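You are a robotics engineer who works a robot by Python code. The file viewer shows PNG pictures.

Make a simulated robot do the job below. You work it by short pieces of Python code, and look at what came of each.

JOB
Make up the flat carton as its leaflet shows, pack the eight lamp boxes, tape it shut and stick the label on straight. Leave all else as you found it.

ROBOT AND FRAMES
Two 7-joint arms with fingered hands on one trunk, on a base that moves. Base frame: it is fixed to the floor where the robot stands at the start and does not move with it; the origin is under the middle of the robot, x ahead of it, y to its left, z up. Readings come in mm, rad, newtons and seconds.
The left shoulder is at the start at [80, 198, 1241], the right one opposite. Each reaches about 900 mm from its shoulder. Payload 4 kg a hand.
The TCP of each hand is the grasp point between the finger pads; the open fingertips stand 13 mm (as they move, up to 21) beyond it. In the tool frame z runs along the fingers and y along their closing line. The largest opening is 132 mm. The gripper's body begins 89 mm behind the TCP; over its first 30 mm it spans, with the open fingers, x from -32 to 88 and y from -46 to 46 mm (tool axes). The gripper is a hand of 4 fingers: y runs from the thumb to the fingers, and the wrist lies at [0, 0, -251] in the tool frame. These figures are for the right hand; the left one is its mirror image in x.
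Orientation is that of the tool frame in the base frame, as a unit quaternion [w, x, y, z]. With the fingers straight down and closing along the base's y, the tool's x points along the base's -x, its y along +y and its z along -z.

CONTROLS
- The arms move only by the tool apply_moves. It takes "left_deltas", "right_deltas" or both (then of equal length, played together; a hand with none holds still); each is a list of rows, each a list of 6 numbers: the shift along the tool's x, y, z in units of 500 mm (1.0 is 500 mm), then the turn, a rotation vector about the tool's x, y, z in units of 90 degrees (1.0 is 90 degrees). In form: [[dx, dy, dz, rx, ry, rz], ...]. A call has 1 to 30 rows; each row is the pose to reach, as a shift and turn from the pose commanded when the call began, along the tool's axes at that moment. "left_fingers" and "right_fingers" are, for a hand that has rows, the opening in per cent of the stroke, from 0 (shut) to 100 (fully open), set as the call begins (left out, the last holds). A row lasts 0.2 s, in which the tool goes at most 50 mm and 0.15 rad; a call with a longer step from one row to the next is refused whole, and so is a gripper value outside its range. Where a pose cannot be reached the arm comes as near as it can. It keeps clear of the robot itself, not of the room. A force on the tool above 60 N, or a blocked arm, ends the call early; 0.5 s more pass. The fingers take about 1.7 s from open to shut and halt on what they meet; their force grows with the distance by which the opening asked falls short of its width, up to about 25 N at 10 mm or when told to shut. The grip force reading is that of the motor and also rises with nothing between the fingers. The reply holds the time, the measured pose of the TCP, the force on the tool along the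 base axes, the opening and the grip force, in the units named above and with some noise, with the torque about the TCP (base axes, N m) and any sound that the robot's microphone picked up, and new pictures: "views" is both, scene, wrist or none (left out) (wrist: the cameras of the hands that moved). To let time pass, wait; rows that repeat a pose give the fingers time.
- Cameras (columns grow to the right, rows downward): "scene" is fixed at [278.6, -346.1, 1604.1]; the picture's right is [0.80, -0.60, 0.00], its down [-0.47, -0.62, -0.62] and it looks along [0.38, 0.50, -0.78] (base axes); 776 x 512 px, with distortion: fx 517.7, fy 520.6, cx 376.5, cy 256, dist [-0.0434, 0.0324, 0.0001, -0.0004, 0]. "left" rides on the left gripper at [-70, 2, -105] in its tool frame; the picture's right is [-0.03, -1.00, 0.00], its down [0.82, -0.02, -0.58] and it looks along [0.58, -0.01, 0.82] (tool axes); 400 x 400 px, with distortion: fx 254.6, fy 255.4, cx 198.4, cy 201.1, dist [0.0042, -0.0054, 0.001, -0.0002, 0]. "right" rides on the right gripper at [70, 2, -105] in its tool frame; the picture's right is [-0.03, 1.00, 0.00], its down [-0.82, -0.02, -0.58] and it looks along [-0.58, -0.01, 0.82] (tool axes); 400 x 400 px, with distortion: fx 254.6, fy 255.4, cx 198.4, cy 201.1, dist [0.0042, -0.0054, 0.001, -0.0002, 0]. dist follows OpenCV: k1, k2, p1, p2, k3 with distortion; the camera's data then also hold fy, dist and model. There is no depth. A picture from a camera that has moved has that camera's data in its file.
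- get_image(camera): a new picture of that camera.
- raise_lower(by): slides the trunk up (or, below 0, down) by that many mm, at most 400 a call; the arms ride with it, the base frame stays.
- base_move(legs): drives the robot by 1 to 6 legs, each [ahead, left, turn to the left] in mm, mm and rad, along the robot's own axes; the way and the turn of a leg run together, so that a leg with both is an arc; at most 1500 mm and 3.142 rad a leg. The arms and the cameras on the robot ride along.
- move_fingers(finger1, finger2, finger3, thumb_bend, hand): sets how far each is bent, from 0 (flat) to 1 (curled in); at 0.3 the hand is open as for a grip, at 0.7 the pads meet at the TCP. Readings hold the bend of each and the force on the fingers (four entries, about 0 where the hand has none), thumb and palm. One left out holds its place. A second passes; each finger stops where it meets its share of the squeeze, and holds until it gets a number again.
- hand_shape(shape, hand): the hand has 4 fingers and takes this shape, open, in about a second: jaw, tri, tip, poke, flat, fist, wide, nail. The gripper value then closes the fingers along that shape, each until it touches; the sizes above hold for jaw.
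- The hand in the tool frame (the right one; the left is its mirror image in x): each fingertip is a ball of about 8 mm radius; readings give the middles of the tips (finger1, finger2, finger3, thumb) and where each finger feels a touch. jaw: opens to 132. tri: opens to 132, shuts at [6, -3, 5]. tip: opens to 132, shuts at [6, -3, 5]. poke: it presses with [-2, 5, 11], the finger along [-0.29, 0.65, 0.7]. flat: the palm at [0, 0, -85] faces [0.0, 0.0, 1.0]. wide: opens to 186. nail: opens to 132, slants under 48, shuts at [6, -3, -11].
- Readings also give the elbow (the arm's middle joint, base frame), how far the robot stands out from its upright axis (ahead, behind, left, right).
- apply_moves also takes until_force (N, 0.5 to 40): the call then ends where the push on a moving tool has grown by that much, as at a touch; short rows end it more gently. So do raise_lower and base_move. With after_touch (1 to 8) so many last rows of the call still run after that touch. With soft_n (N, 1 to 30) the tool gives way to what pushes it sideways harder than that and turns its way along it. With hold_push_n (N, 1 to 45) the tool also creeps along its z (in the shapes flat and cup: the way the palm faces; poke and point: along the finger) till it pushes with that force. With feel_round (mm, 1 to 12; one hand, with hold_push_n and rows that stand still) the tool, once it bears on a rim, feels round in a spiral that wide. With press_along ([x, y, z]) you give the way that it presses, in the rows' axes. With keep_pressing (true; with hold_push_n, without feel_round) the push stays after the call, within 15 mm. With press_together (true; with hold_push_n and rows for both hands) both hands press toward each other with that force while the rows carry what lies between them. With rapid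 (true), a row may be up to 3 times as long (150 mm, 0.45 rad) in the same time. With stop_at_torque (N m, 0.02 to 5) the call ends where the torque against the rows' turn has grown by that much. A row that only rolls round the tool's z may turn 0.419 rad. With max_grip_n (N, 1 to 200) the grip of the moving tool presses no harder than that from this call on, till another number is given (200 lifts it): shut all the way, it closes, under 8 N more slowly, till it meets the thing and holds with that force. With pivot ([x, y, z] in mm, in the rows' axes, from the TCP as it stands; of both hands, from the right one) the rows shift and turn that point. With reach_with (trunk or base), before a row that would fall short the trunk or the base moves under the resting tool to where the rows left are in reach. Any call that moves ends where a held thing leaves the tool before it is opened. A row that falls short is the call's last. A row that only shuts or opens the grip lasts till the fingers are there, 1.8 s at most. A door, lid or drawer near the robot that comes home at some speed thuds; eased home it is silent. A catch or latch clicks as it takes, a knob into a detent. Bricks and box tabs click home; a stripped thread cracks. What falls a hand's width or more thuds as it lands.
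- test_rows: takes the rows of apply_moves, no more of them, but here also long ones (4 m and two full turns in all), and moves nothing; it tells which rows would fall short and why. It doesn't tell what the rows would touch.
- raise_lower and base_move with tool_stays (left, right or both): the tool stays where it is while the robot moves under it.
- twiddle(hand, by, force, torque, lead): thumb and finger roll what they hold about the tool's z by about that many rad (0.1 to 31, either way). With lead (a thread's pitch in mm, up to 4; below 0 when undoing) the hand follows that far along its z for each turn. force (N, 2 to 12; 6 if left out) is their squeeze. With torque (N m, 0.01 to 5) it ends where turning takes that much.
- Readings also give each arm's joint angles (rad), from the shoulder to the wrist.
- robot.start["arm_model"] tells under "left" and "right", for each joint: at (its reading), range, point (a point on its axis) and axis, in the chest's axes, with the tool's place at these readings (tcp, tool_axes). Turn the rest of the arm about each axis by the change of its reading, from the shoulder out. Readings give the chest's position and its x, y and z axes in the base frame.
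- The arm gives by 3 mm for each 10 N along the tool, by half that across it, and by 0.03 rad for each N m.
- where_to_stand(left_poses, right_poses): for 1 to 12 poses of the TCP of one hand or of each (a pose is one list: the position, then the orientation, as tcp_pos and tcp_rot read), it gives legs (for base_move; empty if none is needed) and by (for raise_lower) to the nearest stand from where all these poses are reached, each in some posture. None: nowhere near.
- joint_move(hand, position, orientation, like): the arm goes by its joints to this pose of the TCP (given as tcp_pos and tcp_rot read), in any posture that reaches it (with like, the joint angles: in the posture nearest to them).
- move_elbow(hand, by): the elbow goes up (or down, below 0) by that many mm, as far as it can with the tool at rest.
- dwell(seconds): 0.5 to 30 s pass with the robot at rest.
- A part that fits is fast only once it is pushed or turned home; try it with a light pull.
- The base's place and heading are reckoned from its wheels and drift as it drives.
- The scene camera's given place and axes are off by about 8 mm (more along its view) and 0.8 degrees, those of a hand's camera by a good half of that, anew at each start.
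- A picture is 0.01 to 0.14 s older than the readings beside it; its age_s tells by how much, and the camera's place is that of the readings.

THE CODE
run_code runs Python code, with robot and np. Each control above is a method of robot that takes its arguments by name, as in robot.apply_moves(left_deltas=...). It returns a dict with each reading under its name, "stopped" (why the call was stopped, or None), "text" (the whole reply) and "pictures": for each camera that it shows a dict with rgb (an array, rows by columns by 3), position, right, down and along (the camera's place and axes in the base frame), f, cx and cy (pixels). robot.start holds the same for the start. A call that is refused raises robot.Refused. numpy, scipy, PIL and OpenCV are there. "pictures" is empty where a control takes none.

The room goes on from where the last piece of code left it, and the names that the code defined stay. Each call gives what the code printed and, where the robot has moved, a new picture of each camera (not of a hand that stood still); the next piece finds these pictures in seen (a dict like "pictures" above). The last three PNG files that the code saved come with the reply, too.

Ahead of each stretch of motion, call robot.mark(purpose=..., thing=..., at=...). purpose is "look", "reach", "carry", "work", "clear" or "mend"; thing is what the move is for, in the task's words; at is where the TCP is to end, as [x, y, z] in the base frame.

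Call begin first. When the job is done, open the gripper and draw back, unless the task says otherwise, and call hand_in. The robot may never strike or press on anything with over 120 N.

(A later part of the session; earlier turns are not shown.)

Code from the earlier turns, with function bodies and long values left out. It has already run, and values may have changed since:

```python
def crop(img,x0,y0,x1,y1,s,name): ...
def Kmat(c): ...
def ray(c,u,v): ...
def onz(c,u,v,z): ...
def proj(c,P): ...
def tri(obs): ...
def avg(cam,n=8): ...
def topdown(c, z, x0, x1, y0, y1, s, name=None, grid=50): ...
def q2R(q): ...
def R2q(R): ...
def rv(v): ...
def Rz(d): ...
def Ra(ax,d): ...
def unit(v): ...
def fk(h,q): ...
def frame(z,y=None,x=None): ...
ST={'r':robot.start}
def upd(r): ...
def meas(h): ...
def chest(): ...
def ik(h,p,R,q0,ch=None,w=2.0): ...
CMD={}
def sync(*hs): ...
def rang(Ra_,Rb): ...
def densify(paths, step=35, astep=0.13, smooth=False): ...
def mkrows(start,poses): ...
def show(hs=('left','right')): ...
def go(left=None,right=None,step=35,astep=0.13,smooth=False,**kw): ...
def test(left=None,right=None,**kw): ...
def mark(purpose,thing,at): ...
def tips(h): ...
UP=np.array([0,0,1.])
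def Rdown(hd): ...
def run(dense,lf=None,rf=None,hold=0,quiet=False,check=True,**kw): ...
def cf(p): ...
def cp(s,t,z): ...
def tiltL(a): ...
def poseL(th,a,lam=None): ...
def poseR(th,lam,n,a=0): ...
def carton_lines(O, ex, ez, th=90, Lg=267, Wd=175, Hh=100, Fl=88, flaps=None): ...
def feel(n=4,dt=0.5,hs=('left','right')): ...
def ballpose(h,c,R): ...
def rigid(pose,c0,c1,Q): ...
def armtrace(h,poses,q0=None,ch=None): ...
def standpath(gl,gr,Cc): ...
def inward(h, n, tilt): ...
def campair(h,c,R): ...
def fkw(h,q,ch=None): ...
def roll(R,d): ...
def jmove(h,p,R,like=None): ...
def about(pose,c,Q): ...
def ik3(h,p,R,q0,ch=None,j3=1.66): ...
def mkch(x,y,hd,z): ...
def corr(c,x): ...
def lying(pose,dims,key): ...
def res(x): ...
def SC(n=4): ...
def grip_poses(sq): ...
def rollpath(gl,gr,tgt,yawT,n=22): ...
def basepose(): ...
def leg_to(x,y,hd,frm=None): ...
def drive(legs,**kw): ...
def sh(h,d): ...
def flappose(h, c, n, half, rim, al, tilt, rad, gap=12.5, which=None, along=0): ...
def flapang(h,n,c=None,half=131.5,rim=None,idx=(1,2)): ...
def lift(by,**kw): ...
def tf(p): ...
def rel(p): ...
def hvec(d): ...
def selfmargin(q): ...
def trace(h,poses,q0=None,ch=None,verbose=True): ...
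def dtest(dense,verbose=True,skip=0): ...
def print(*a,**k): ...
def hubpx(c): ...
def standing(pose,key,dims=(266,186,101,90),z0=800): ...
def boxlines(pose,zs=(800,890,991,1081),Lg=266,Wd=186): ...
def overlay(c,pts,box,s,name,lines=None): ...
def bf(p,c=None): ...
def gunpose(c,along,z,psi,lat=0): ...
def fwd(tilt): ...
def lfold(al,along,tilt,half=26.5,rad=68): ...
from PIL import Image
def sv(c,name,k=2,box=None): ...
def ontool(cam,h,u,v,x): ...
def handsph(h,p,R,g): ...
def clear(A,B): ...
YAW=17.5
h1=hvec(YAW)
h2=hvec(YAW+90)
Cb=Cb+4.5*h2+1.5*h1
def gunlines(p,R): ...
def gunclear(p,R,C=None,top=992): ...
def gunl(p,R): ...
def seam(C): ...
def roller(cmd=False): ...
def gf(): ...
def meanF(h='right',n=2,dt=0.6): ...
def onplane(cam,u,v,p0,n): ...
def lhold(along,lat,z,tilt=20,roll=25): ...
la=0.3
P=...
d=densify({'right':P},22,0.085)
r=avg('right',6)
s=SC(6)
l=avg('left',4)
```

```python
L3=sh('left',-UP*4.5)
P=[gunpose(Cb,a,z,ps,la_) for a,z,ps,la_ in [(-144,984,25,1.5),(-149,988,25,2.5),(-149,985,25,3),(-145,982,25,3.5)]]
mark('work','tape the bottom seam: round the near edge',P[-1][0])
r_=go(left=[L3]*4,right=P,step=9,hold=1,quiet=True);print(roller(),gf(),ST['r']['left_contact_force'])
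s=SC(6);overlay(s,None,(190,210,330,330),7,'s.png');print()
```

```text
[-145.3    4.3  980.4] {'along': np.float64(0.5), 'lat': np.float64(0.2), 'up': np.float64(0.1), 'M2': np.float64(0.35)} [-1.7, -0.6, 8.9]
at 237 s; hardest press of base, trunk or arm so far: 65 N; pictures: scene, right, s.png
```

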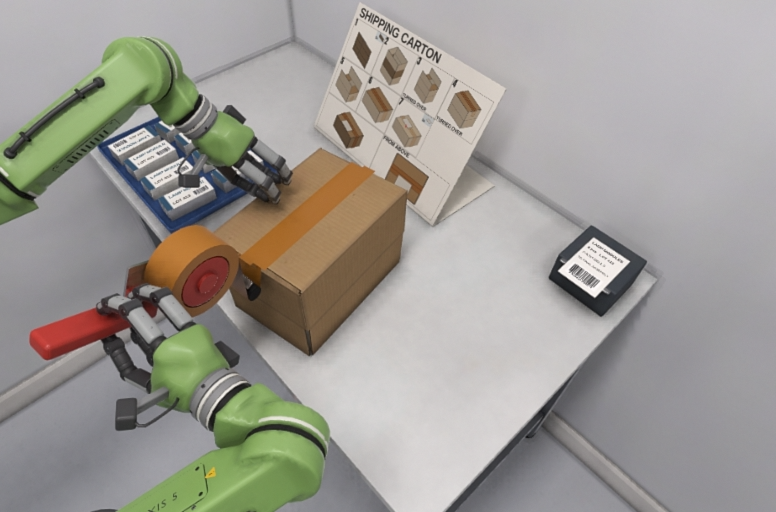

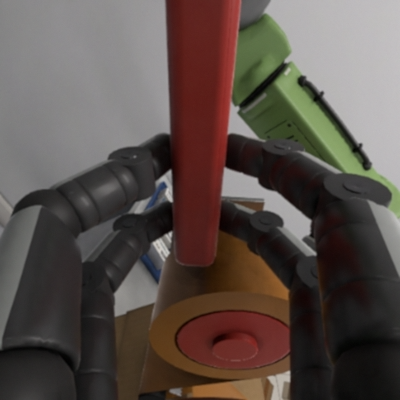

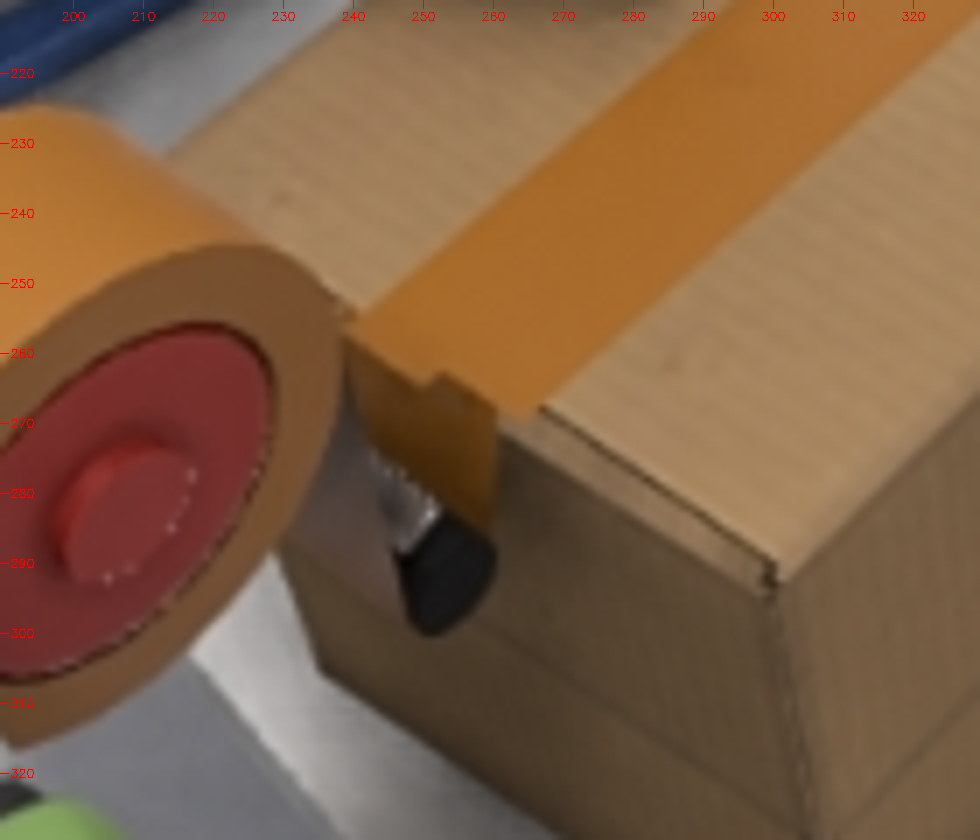

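```python
show(('left',));print([bf(t,Cb) for t in tips('left')])
L4=sh('left',-UP*4-h2*1.5)
P=[gunpose(Cb,-142,991,24,4.5),gunpose(Cb,-136,993,24,4.5)]
r_=go(left=[L4]*2,right=P,step=6,hold=2,quiet=True);print(roller(),gf(),ST['r']['left_contact_force']);print([bf(t,Cb) for t in tips('left')])
s=SC(6);overlay(s,None,(190,210,330,330),7,'s.png');print()
```

```text
left p [ 499.8  246.  1017.3] err [0.5 1.2 4. ] z [ 46. -27. -84.] x [85. 42. 32.] F [-1.7, -0.6, 8.9] M [-0.02, 0.15, 0.02] open 7.9 ff [0.0, 0.0, 0.1, 0.1, 8.7, 0.1] q [-0.13, 0.61, 0.64, 0.64, 0.85, -1.71, -0.73]
t 236.7 stopped None
[array([ -28.7,   58.6, 1012.1]), array([   4.9,   64. , 1024.4]), array([   4.9,   86.6, 1013.5]), array([ -28.9,   79.3, 1003.7])]
[-136.7    5.8  991.1] {'along': np.float64(0.6), 'lat': np.float64(0.1), 'up': np.float64(0.0), 'M2': np.float64(0.39)} [-0.9, 1.0, 14.9]
[array([ -28. ,   56.8, 1012.4]), array([   5.6,   62.1, 1024.6]), array([   5.7,   84.7, 1013.7]), array([ -28.2,   77.5, 1003.8])]
at 238 s; hardest press of base, trunk or arm so far: 65 N; pictures: scene, right, s.png
```

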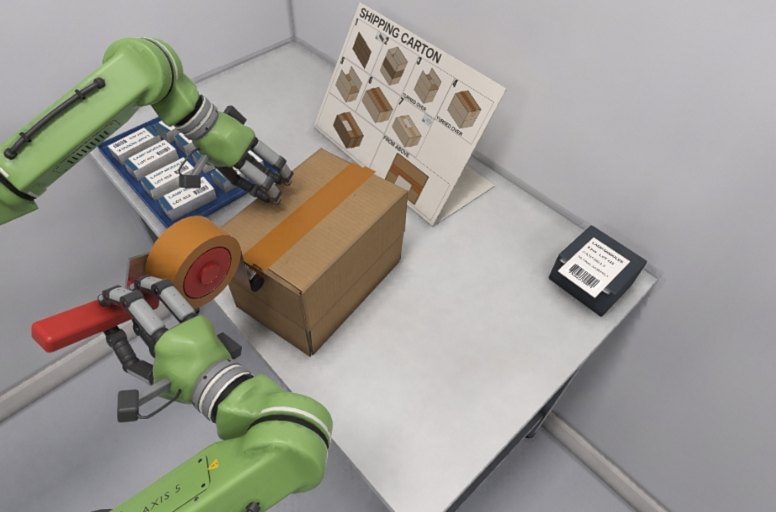

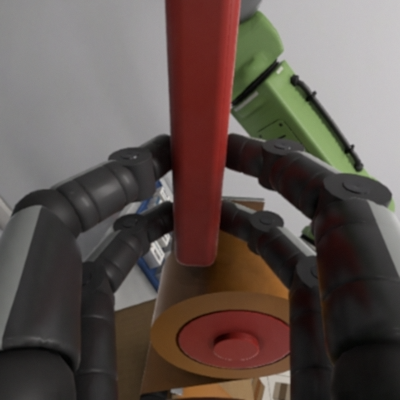

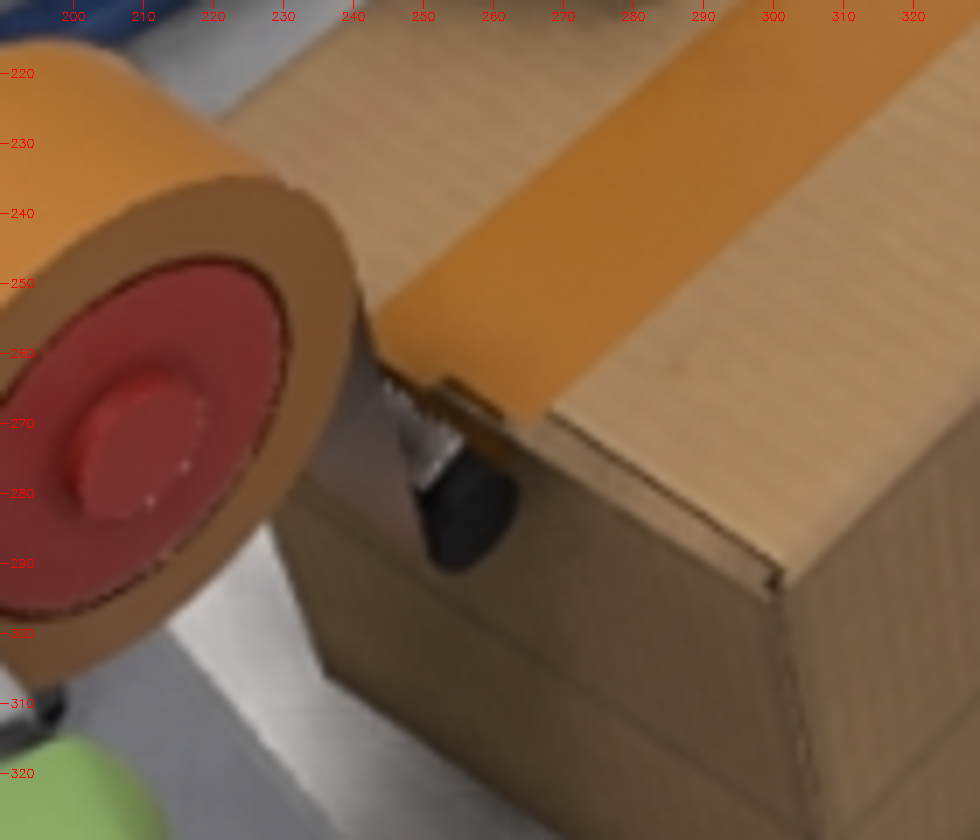

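```python
pa=(CMD['right'][1].T@h1).tolist()
mark('work','tape the bottom seam: near wall tail',gunpose(Cb,-130,938,24,4.5)[0])
d={'right':[CMD['right']]*4+densify({'right':[gunpose(Cb,-136,940,24,4.5)]},6)['right']}
r_=run(d,hold_push_n=4,press_along=pa);print(roller(),gf());show(('left',))
s=SC(6);overlay(s,None,(170,220,330,360),6,'s.png');print()
```

```text
right p [ 238.5   86.3 1052.1] err [0. 0. 0.] z [-30.  95.   0.] x [-87. -28.  42.] F [-2.0, -1.5, -3.3] M [-0.18, 0.46, 0.04] open 17.2 ff [25.4, 20.8, 26.0, 0.1, 24.1, 0.0] q [0.29, -0.24, 0.98, 0.91, 2.61, -2.52, -0.05]
t 241.2 stopped None
[-133.7    5.8  938.5] {'along': np.float64(-2.4), 'lat': np.float64(-0.8), 'up': np.float64(1.0), 'M2': np.float64(0.49)}
left p [ 501.1  243.7 1017.4] err [1.3 0.3 8.1] z [ 46. -28. -84.] x [85. 42. 32.] F [-0.8, 0.0, 13.9] M [-0.04, 0.3, 0.0] open 8.1 ff [0.0, 0.0, 0.1, 0.1, 14.4, 0.0] q [-0.13, 0.62, 0.63, 0.63, 0.85, -1.7, -0.74]
t 241.2 stopped None
at 241 s; hardest press of base, trunk or arm so far: 65 N; pictures: scene, right, s.png
```

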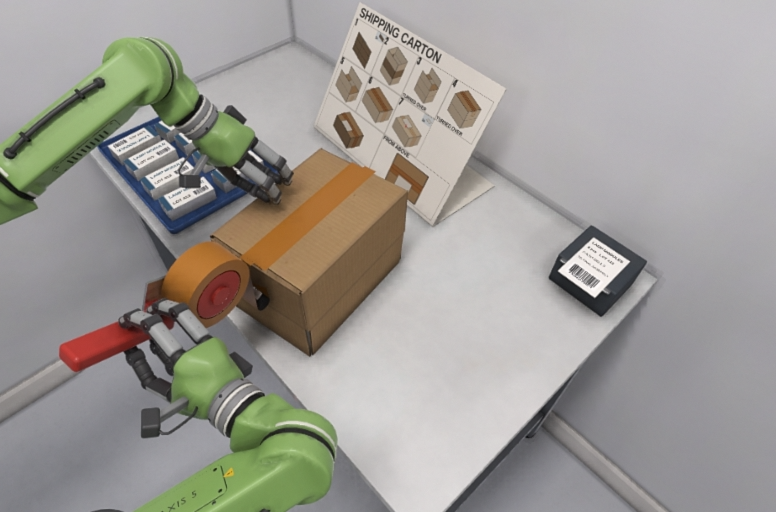

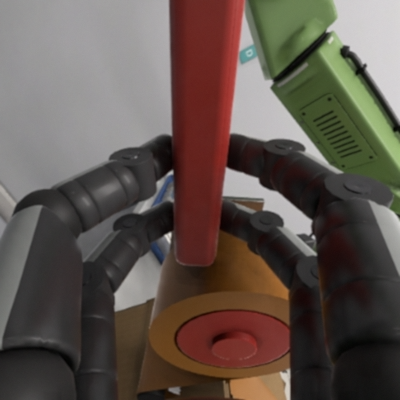

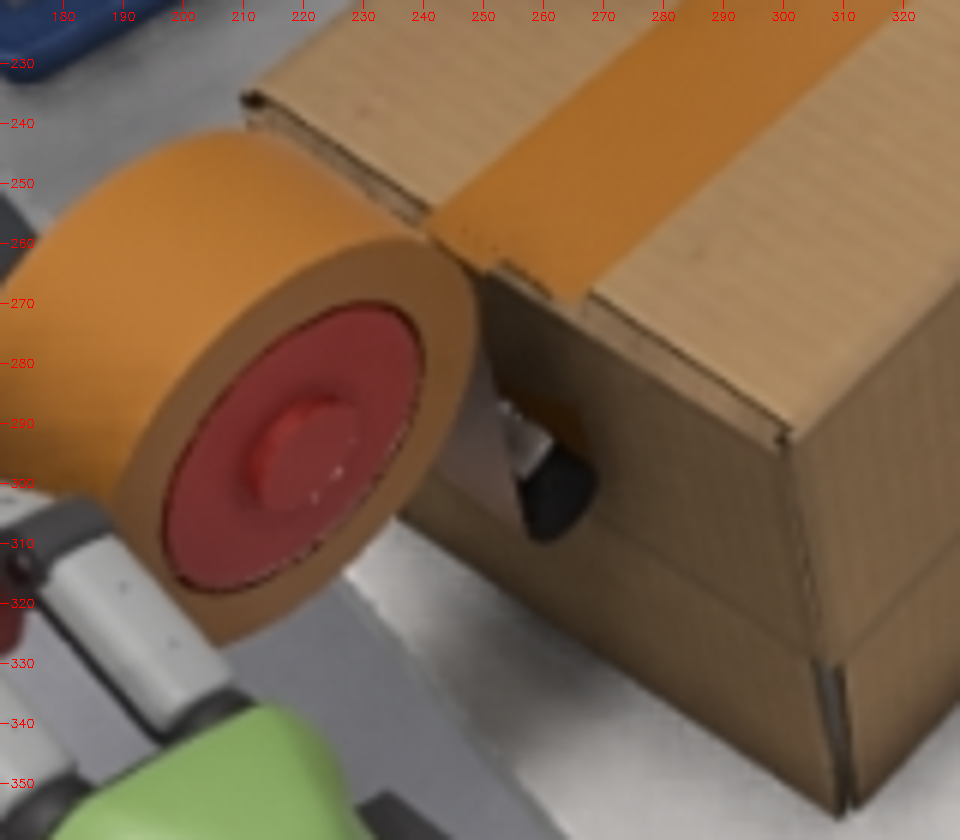

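```python
rc=roller(True)
Pz=gunpose(Cb,rc[0]-16,rc[2]+2,24,rc[1])
mark('look','tape on the near wall',Pz[0])
r_=go(right=[Pz],step=10,hold=1,quiet=True);print(roller(),gf())
s=SC(6);overlay(s,None,(210,230,310,330),10,'s.png');print()
```

```text
[-147.6    4.5  940.1] {'along': np.float64(-0.3), 'lat': np.float64(0.2), 'up': np.float64(0.0), 'M2': np.float64(0.35)}
at 242 s; hardest press of base, trunk or arm so far: 65 N; pictures: scene, right, s.png
```

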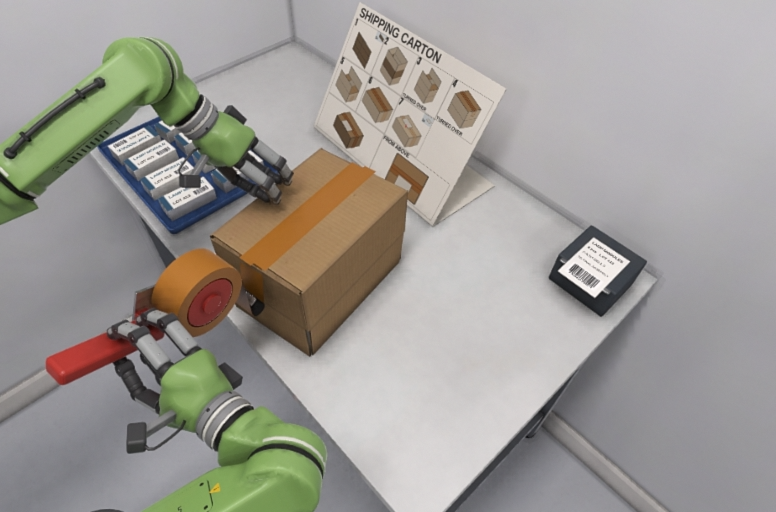

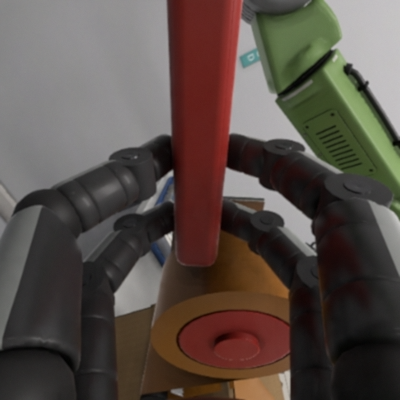

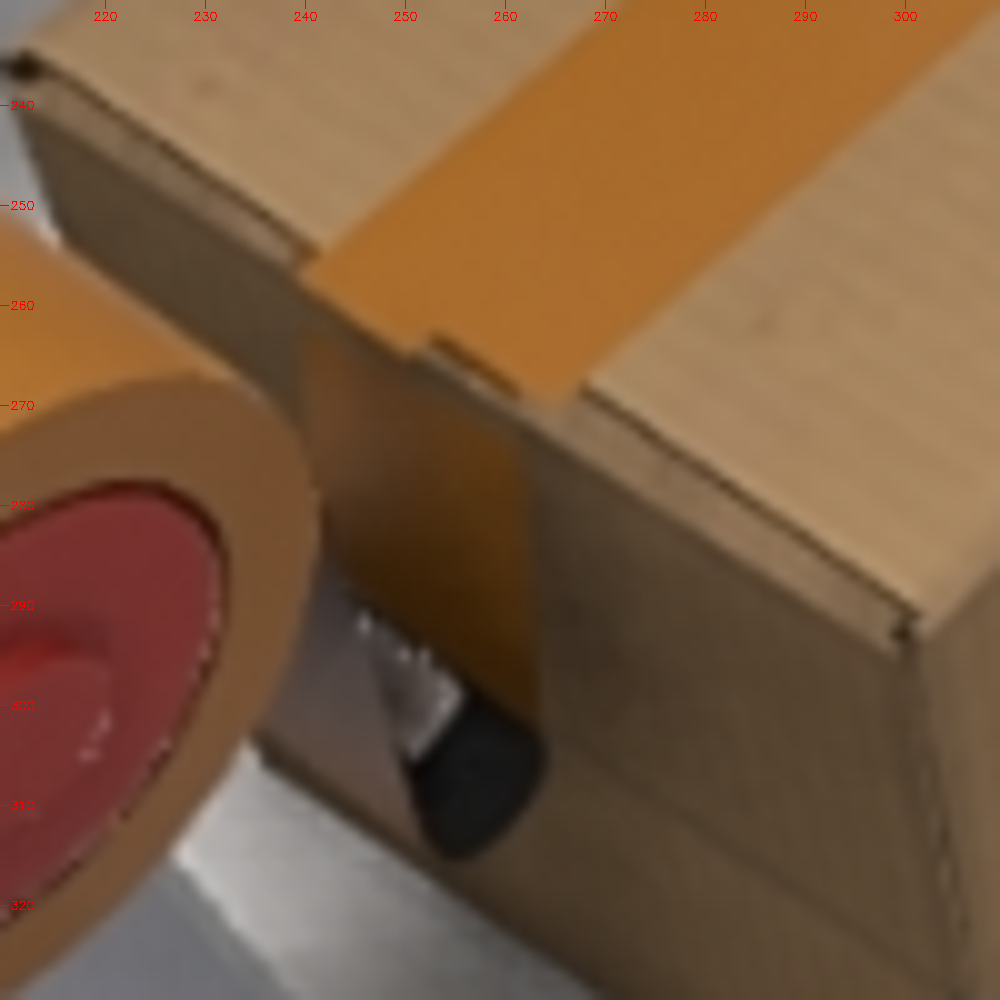

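```python
L5=sh('left',-UP*6.5)
P=[gunpose(Cb,-146,975,22,4.5),gunpose(Cb,-138,990,21,4.5)]
trace('right',P+[gunpose(Cb,-125,935,21,4.5)])
mark('mend','tape tail on the near wall',P[-1][0])
r_=go(left=[L5]*2,right=P,step=18,quiet=True);print(roller(),gf(),ST['r']['left_contact_force'])
pa=(CMD['right'][1].T@h1).tolist()
r_=go(right=[CMD['right']],hold=7,hold_push_n=7,press_along=pa);print(roller(),gf());show(('left',))
s=SC(6);overlay(s,None,(210,230,310,330),10,'s.png');print()
```

```text
right q [  31  -49  164   33  256 -255  -25] err 0 0.00 m 0.10 elbow [  -2. -135. 1143.] wrist [ 298. -159. 1081.] wloc [ 451. -317. -245.]
right q [  30  -47  166   32  256 -254  -25] err 0 0.00 m 0.12 elbow [   2. -135. 1147.] wrist [ 304. -157. 1092.] wloc [ 457. -316. -233.]
right q [  29  -29  157    3  245 -249  -50] err 0 0.00 m 0.29 elbow [  31. -136. 1151.] wrist [ 316. -153. 1037.] wloc [ 470. -315. -288.]
[-137.1    5.3  989.3] {'along': np.float64(0.2), 'lat': np.float64(-0.4), 'up': np.float64(1.0), 'M2': np.float64(0.35)} [-1.9, 1.4, 20.4]
right p [ 232.9   84.5 1090.7] err [0. 0. 0.] z [-30.  95.  -0.] x [-89. -28.  35.] F [-2.9, -1.3, -3.1] M [-0.14, 0.49, 0.08] open 17.0 ff [25.3, 21.4, 26.9, 0.1, 23.8, 0.0] q [0.3, -0.28, 1.05, 0.99, 2.64, -2.52, -0.01]
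t 245.5 stopped None
[-132.3    4.2  989.5] {'along': np.float64(-3.2), 'lat': np.float64(-0.4), 'up': np.float64(1.2), 'M2': np.float64(0.51)}
left p [ 500.8  241.4 1016.2] err [ 1.  -2.  13.4] z [ 46. -28. -84.] x [85. 42. 32.] F [-1.7, -0.3, 20.7] M [-0.08, 0.39, 0.04] open 8.4 ff [0.0, 0.0, 0.0, 0.0, 20.9, 0.0] q [-0.13, 0.62, 0.62, 0.63, 0.85, -1.69, -0.74]
t 245.5 stopped None
at 245 s; hardest press of base, trunk or arm so far: 65 N; pictures: scene, right, s.png
```

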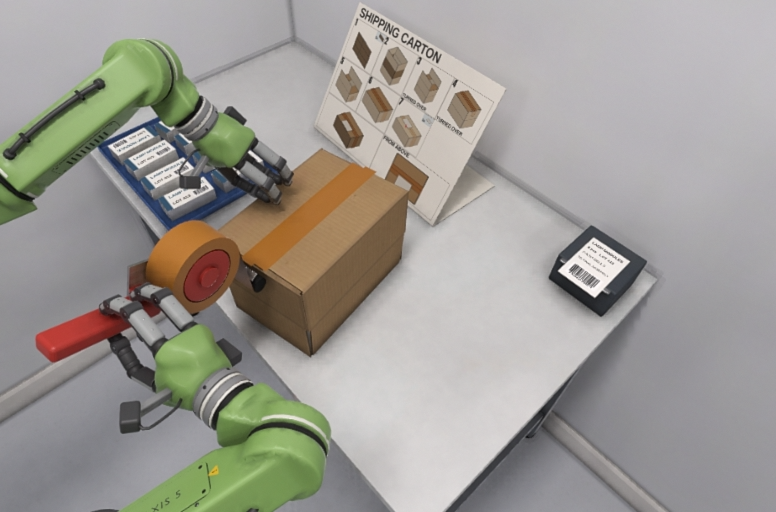

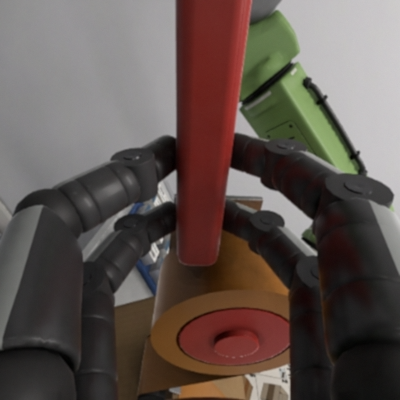

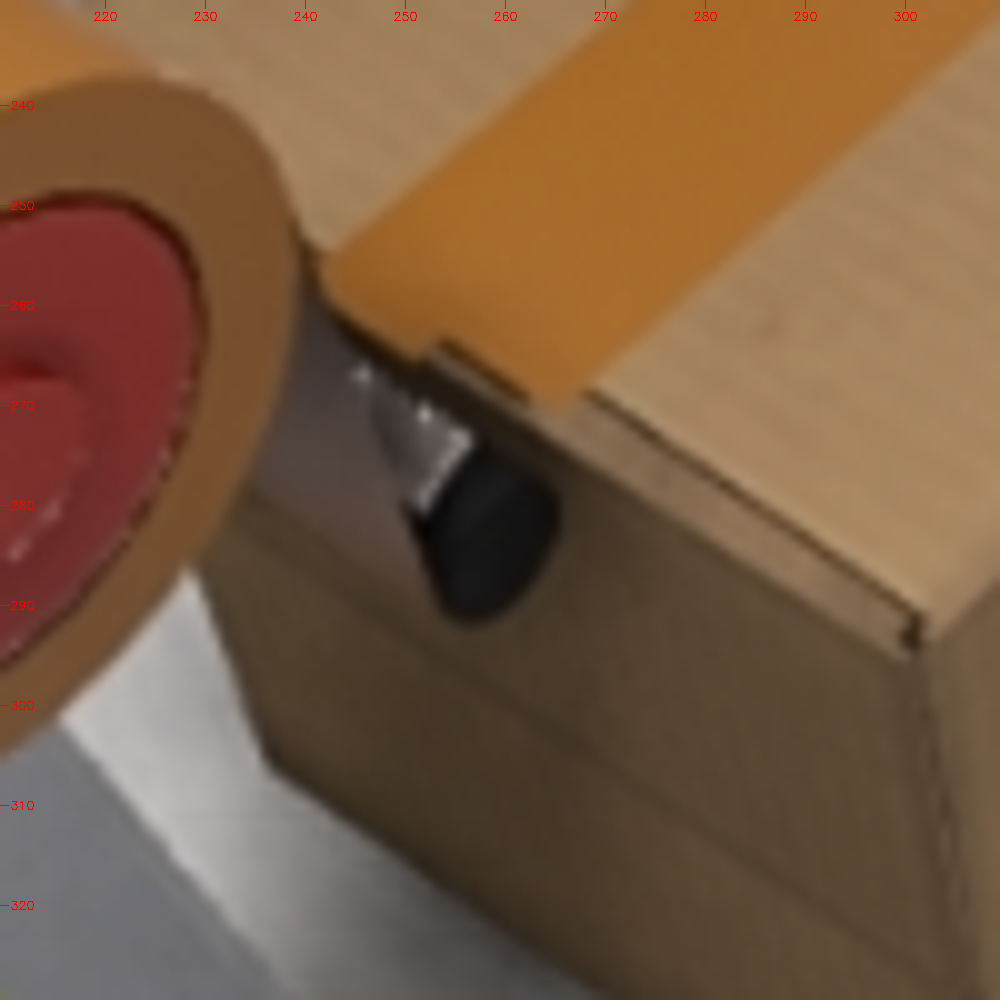

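```python
r_=go(right=[sh('right',h1*7+UP*2)],step=4,hold=2,quiet=True);print(roller(),gf(),ST['r']['right_finger forces']);show(('left',))
s=SC(6);overlay(s,None,(210,230,310,330),10,'s.png');print()
```

```text
>> heard: rip
[-128.2    6.2  990.1] {'along': np.float64(-7.0), 'lat': np.float64(0.3), 'up': np.float64(1.4), 'M2': np.float64(0.79)} [26.4, 20.2, 28.8, 0.0, 23.1, 0.0]
left p [ 501.1  243.2 1016.8] err [ 1.3 -0.2 14. ] z [ 47. -28. -84.] x [84. 43. 33.] F [-0.3, -0.2, 21.9] M [-0.09, 0.35, 0.0] open 7.7 ff [0.0, 0.0, 0.1, 0.0, 21.1, 0.0] q [-0.13, 0.62, 0.62, 0.63, 0.85, -1.69, -0.75]
t 246.8 stopped None
at 247 s; hardest press of base, trunk or arm so far: 65 N; pictures: scene, right, s.png
```

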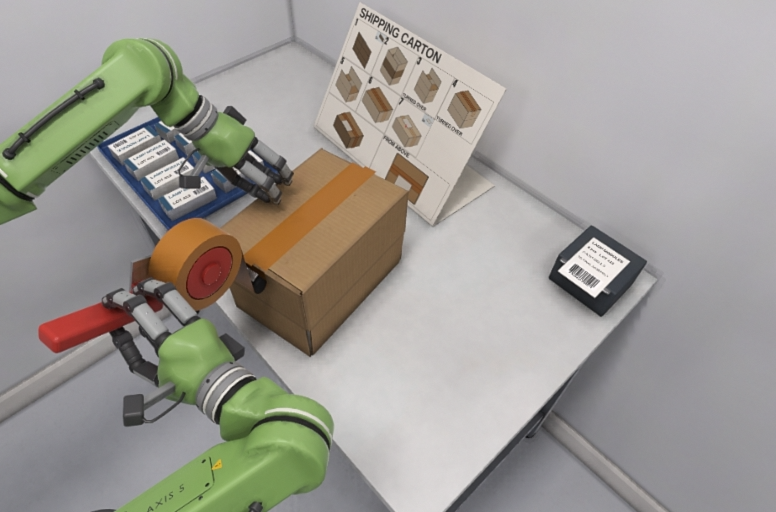

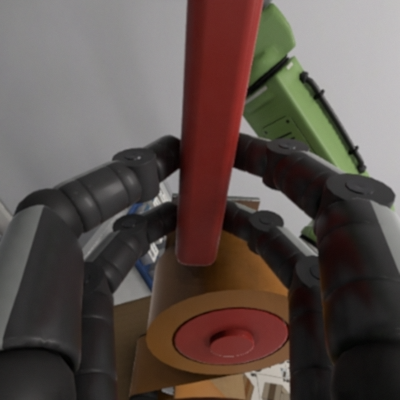

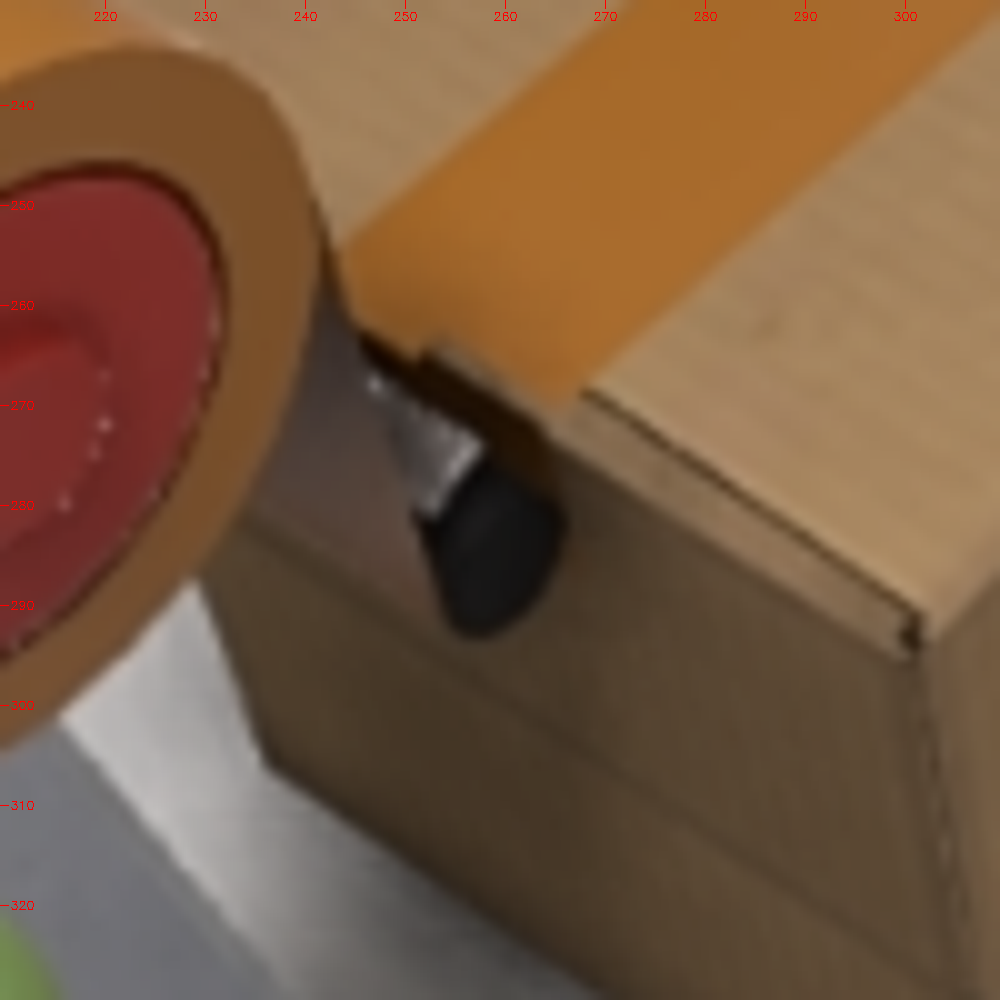

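```python
mark('work','tape the bottom seam: near wall tail',sh('right',-UP*54)[0])
r_=go(right=[sh('right',-UP*54)],step=9,hold=1,quiet=True);print(roller(),gf(),ST['r']['right_finger forces']);show(('left',))
s=SC(6);overlay(s,None,(200,230,320,350),8,'s.png');print()
```

```text
>> heard: rip
[-127.8    5.8  935.6] {'along': np.float64(-6.6), 'lat': np.float64(-0.2), 'up': np.float64(1.6), 'M2': np.float64(0.77)} [26.3, 19.9, 28.7, 0.1, 22.4, 0.0]
left p [ 501.2  243.8 1015.7] err [ 1.4  0.4 12.9] z [ 46. -28. -84.] x [84. 43. 33.] F [-0.9, -0.4, 20.2] M [-0.04, 0.37, 0.03] open 9.1 ff [0.1, 0.0, 0.0, 0.0, 19.6, 0.0] q [-0.13, 0.62, 0.62, 0.63, 0.85, -1.69, -0.75]
t 248.7 stopped None
at 249 s; hardest press of base, trunk or arm so far: 65 N; pictures: scene, right, s.png
```

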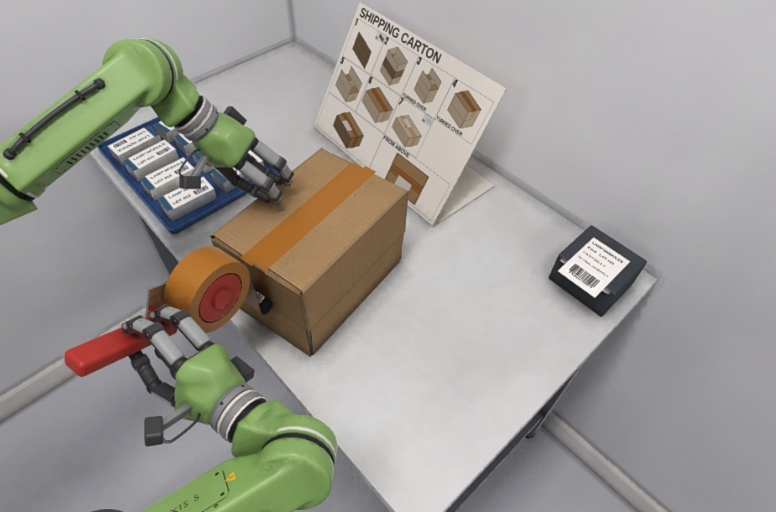

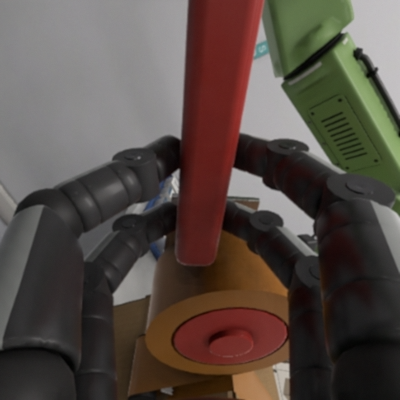

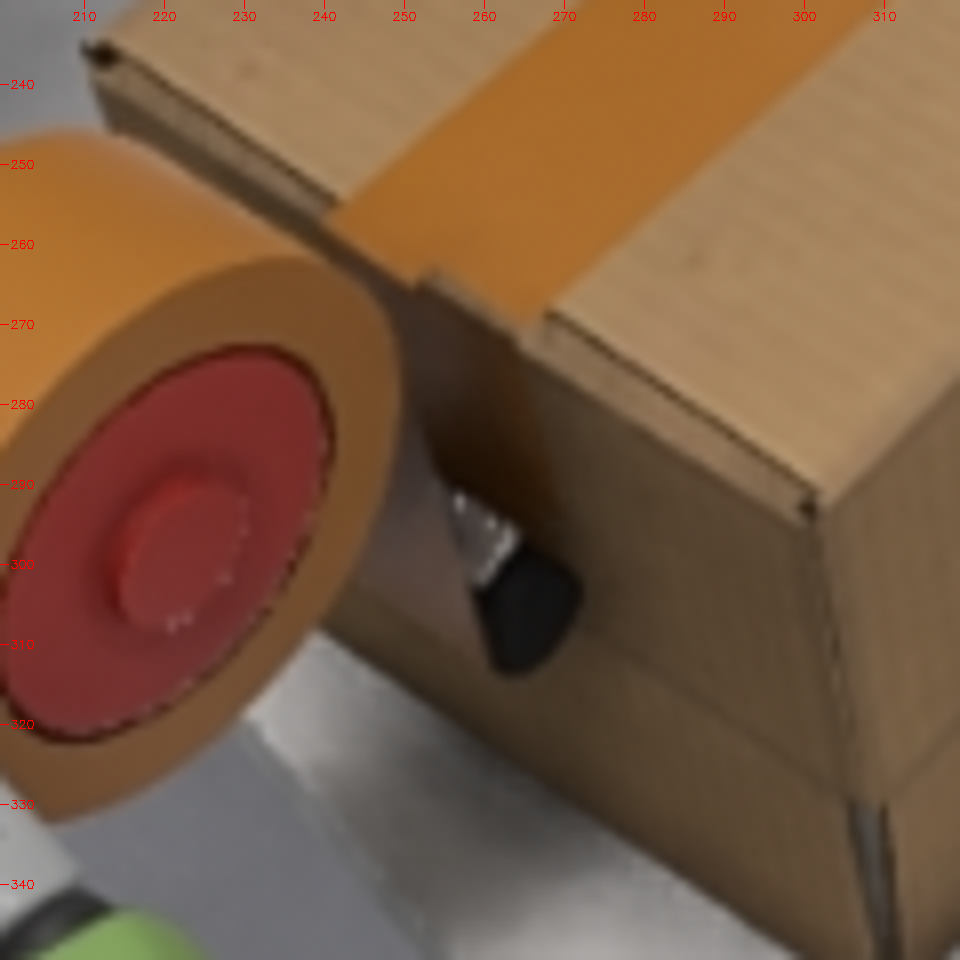

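```python
rc=roller(True);print(rc)
P=[gunpose(Cb,rc[0],rc[2]-2,34,rc[1]),gunpose(Cb,rc[0],rc[2]-5,47,rc[1])]
mark('work','cut the tape',P[-1][0])
r_=go(right=P,step=20,astep=0.08,hold=1,quiet=True);print(roller(),gf(),ST['r']['right_finger forces']);show(('left',))
s=SC(6);overlay(s,None,(200,200,330,340),7,'s.png');print()
```

```text
[-125.3    4.2  937.5]
[-126.     6.4  934. ] {'along': np.float64(-9.1), 'lat': np.float64(0.3), 'up': np.float64(4.9), 'M2': np.float64(0.82)} [26.1, 19.3, 30.0, 0.1, 22.5, 0.0]
left p [ 501.4  244.  1016.2] err [ 1.6  0.6 13.4] z [ 46. -28. -84.] x [84. 42. 33.] F [0.0, 0.8, 19.2] M [-0.08, 0.34, -0.01] open 8.0 ff [0.1, 0.0, 0.0, 0.0, 19.7, 0.1] q [-0.13, 0.63, 0.62, 0.63, 0.85, -1.69, -0.75]
t 250.6 stopped None
at 251 s; hardest press of base, trunk or arm so far: 65 N; pictures: scene, right, s.png
```

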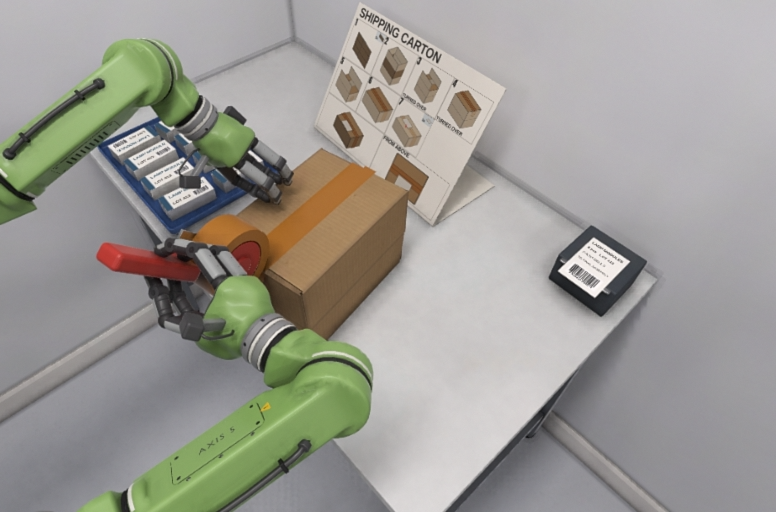

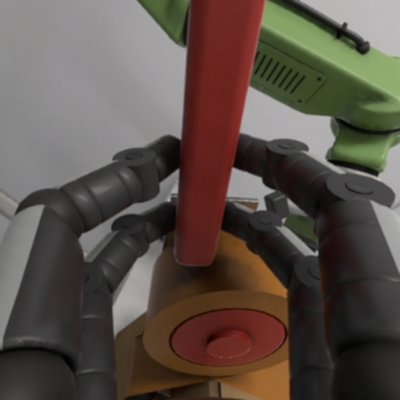

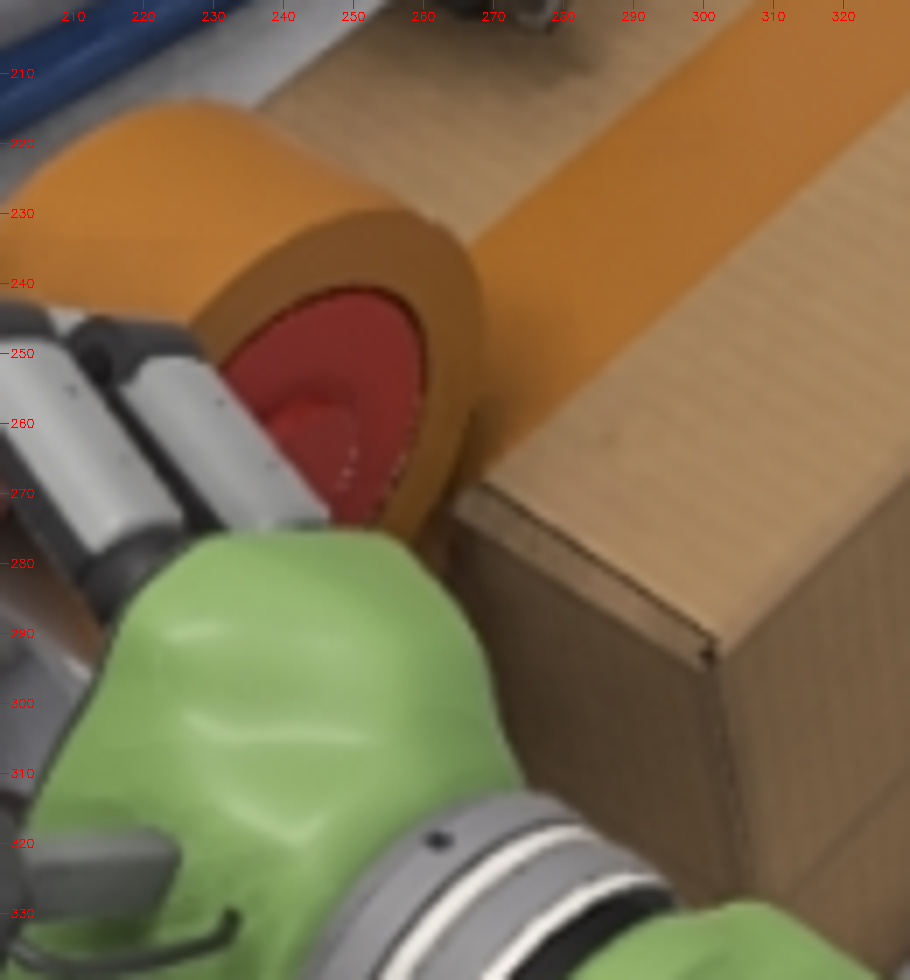

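```python
r=avg('right',8)
im=overlay(r,None,(100,340,300,400),5,'r.png');Image.fromarray(np.clip((im/255.)**0.6*255,0,255).astype(np.uint8)).save('r.png')
l=avg('left',4);overlay(l,None,(0,0,400,400),2,'l.png');F,M=meanF(n=1);print(F@h1,F[2]+4.3,M@h2,roller())
```

```text
-9.189134959575313 5.0 0.8280968454448135 [-125.6    6.3  934.2]
at 251 s; hardest press of base, trunk or arm so far: 65 N; pictures: scene, r.png, l.png
```

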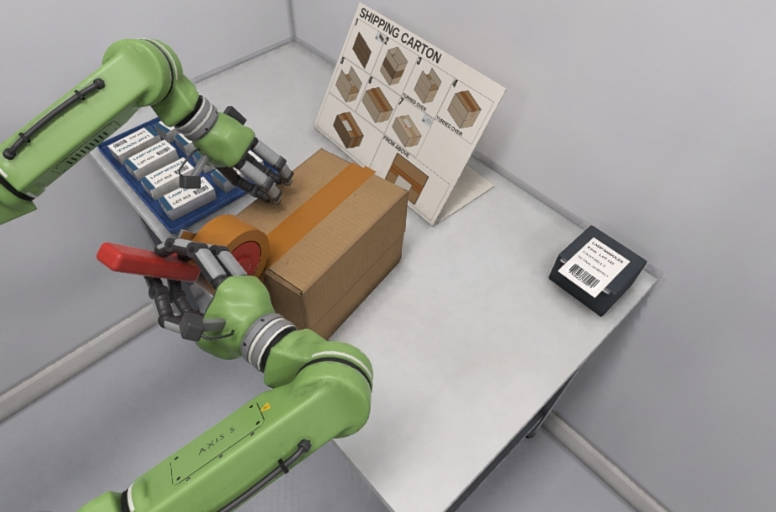

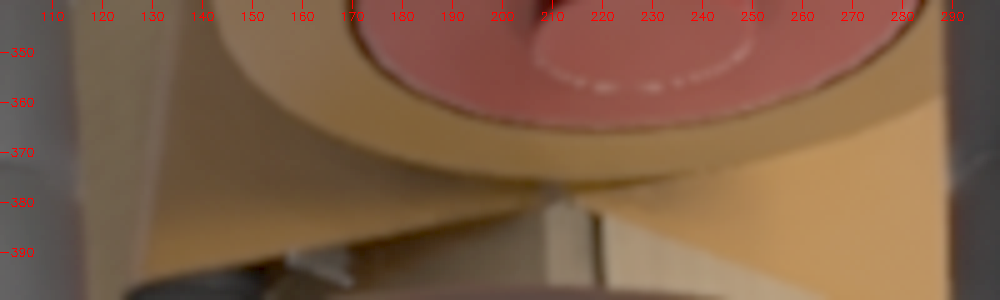

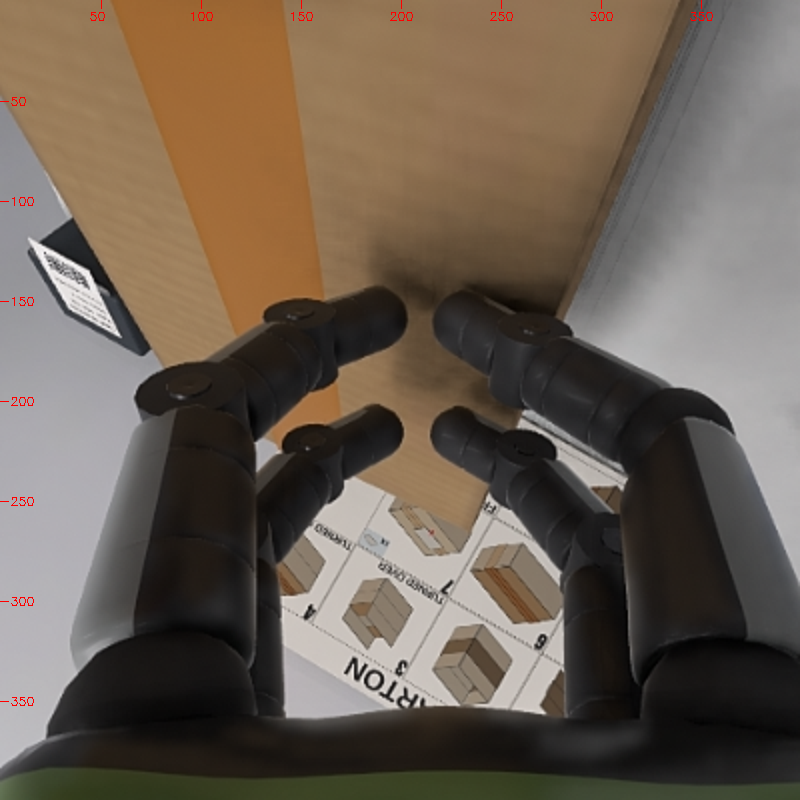

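```python
def ontoolz(cam,h,u,v,z):
    o,d=ray(cam,u,v);p,R=meas(h);o_=R.T@(o-p);d_=R.T@d;t=(z-o_[2])/d_[2]
    return o_+d_*t,bf(o+d*t,Cb)
for nm,uv,z in [('blade tip',(170,396),-20),('blade tip',(170,396),-22),('blade b',(169,390),-14),('blade base',(157,391),-20),('roller L',(124,398),-22),('roller R',(153,398),-22),('roll L',(143,338),-21),('roll bottom',(215,375),-21)]:
    print(nm,*ontoolz(r,'right',*uv,z))
for uv in [(209,381),(209,396),(219,384)]: print(uv,bf(onz(r,*uv,987),Cb))
for uv in [(298,295.5),(264,272)]: print(uv,bf(onz(s,*uv,987),Cb))
```

```text
blade tip [-202.9  -31.7  -20. ] [-130.9  -18.2  936.9]
blade tip [-196.6  -30.9  -22. ] [-134.7  -20.2  942. ]
blade b [-207.3  -33.5  -14. ] [-129.3  -12.2  932.4]
blade base [-191.3  -41.9  -20. ] [-146.4  -18.1  938.3]
roller L [-200.5  -72.1  -22. ] [-162.1  -20.   910.9]
roller R [-201.   -46.4  -22. ] [-143.   -20.1  928.2]
roll L [-99.2 -40.  -21. ] [-208.   -19.1 1006.9]
roll bottom [-157.    8.  -21.] [-133.3  -19.3  997.5]
(209, 381) [-130.   -19.8  987. ]
(209, 396) [-130.5  -29.9  987. ]
(219, 384) [-118.7  -19.2  987. ]
(298, 295.5) [-132.8  -91.3  987. ]
(264, 272) [-130.7  -22.7  987. ]
at 251 s; hardest press of base, trunk or arm so far: 65 N; pictures: none, as the robot has not moved
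```

```python
P=[gunpose(Cb,-147,930,42,4.5),gunpose(Cb,-168,935,30,4.5)]
mark('clear','tape gun from the carton',P[-1][0])
r_=go(right=P,step=20,astep=0.1,hold=1,quiet=True);print(roller(),gf(),ST['r']['right_finger forces'])
s=SC(6);overlay(s,None,(200,230,320,350),8,'s.png');print()
```

```text
[-166.3    5.9  936.2] {'along': np.float64(0.2), 'lat': np.float64(-0.2), 'up': np.float64(-0.2), 'M2': np.float64(0.32)} [24.5, 22.7, 25.2, 0.0, 25.3, 0.0]
at 253 s; hardest press of base, trunk or arm so far: 65 N; pictures: scene, right, s.png
```

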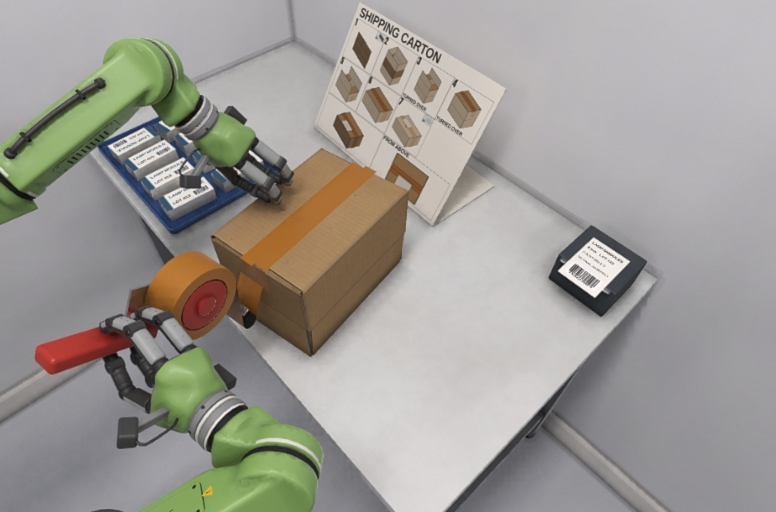

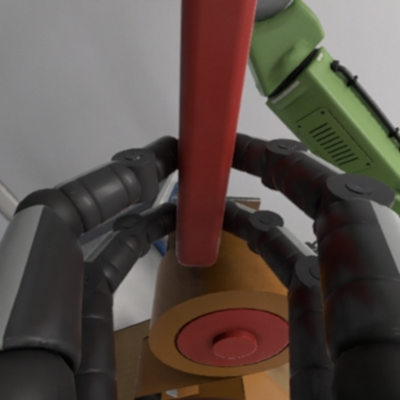

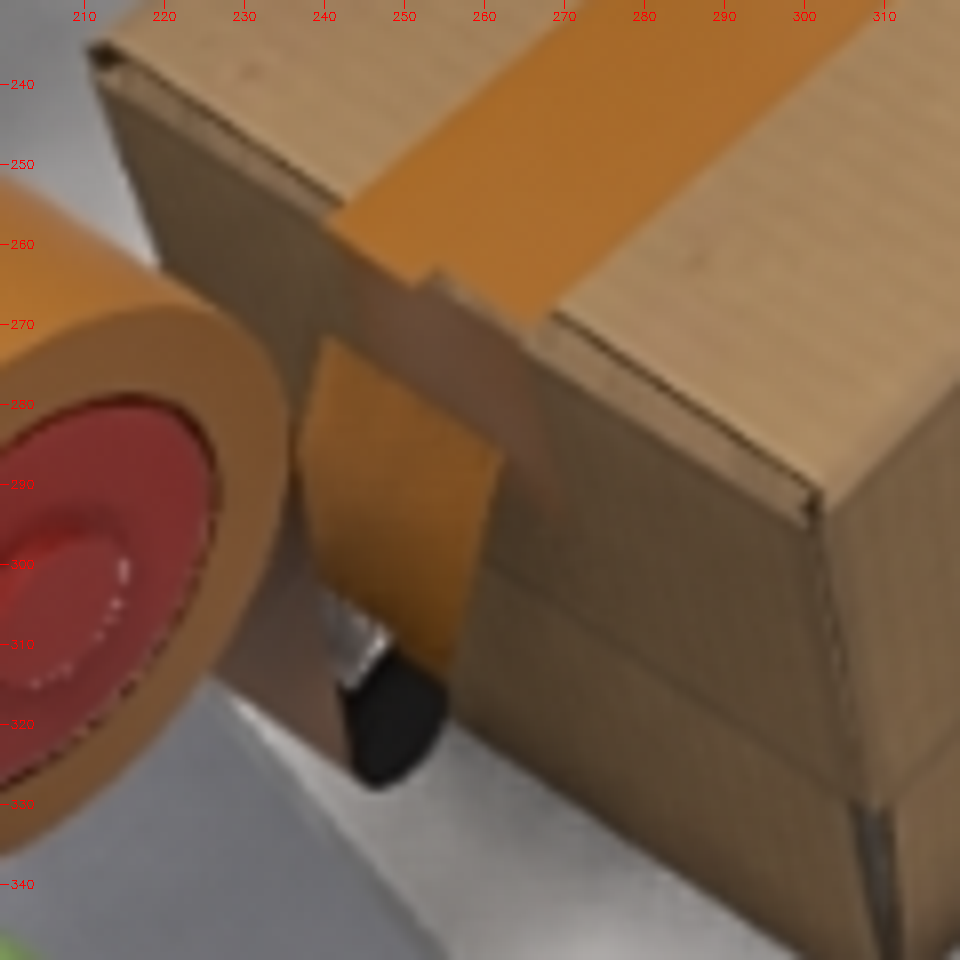

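```python
for nm,uv in [('span TR',(262.3,286)),('span TL',(240,271)),('tail BR',(270,295)),('tail TR',(264.5,273)),('tail TL',(241,258.5)),('crease',(290,318))]:
    print(nm,bf(onplane(s,*uv,Cb-131.5*h1,h1),Cb))
for nm,uv,la_ in [('span TR',(262.3,286),-20),('span TL',(240,271),28),('span BR',(255.5,315),-20),('roller',(249,319.5),-22),('blade',(248,309.5),-20)]:
    print(nm,bf(onplane(s,*uv,Cb+la_*h2,h2),Cb))
r=avg('right',8)
im=overlay(r,None,(100,340,300,400),5,'r.png');Image.fromarray(np.clip((im/255.)**0.6*255,0,255).astype(np.uint8)).save('r.png')
im=overlay(s,None,(225,255,285,335),12,'s.png');Image.fromarray(np.clip((im/255.)**0.7*255,0,255).astype(np.uint8)).save('s.png')
```

```text
span TR [-131.5   -9.5  941.2]
span TL [-131.5   39.   942.2]
tail BR [-131.5  -23.1  928.1]
tail TR [-131.5  -24.4  986.7]
tail TL [-131.5   25.   984.6]
crease [-131.5  -59.3  894.6]
span TR [-138.5  -20.   958. ]
span TL [-138.1   28.   957.9]
span BR [-165.5  -20.   910.6]
roller [-180.   -22.   918.2]
blade [-174.8  -20.   938.1]
at 253 s; hardest press of base, trunk or arm so far: 65 N; pictures: r.png, s.png
```

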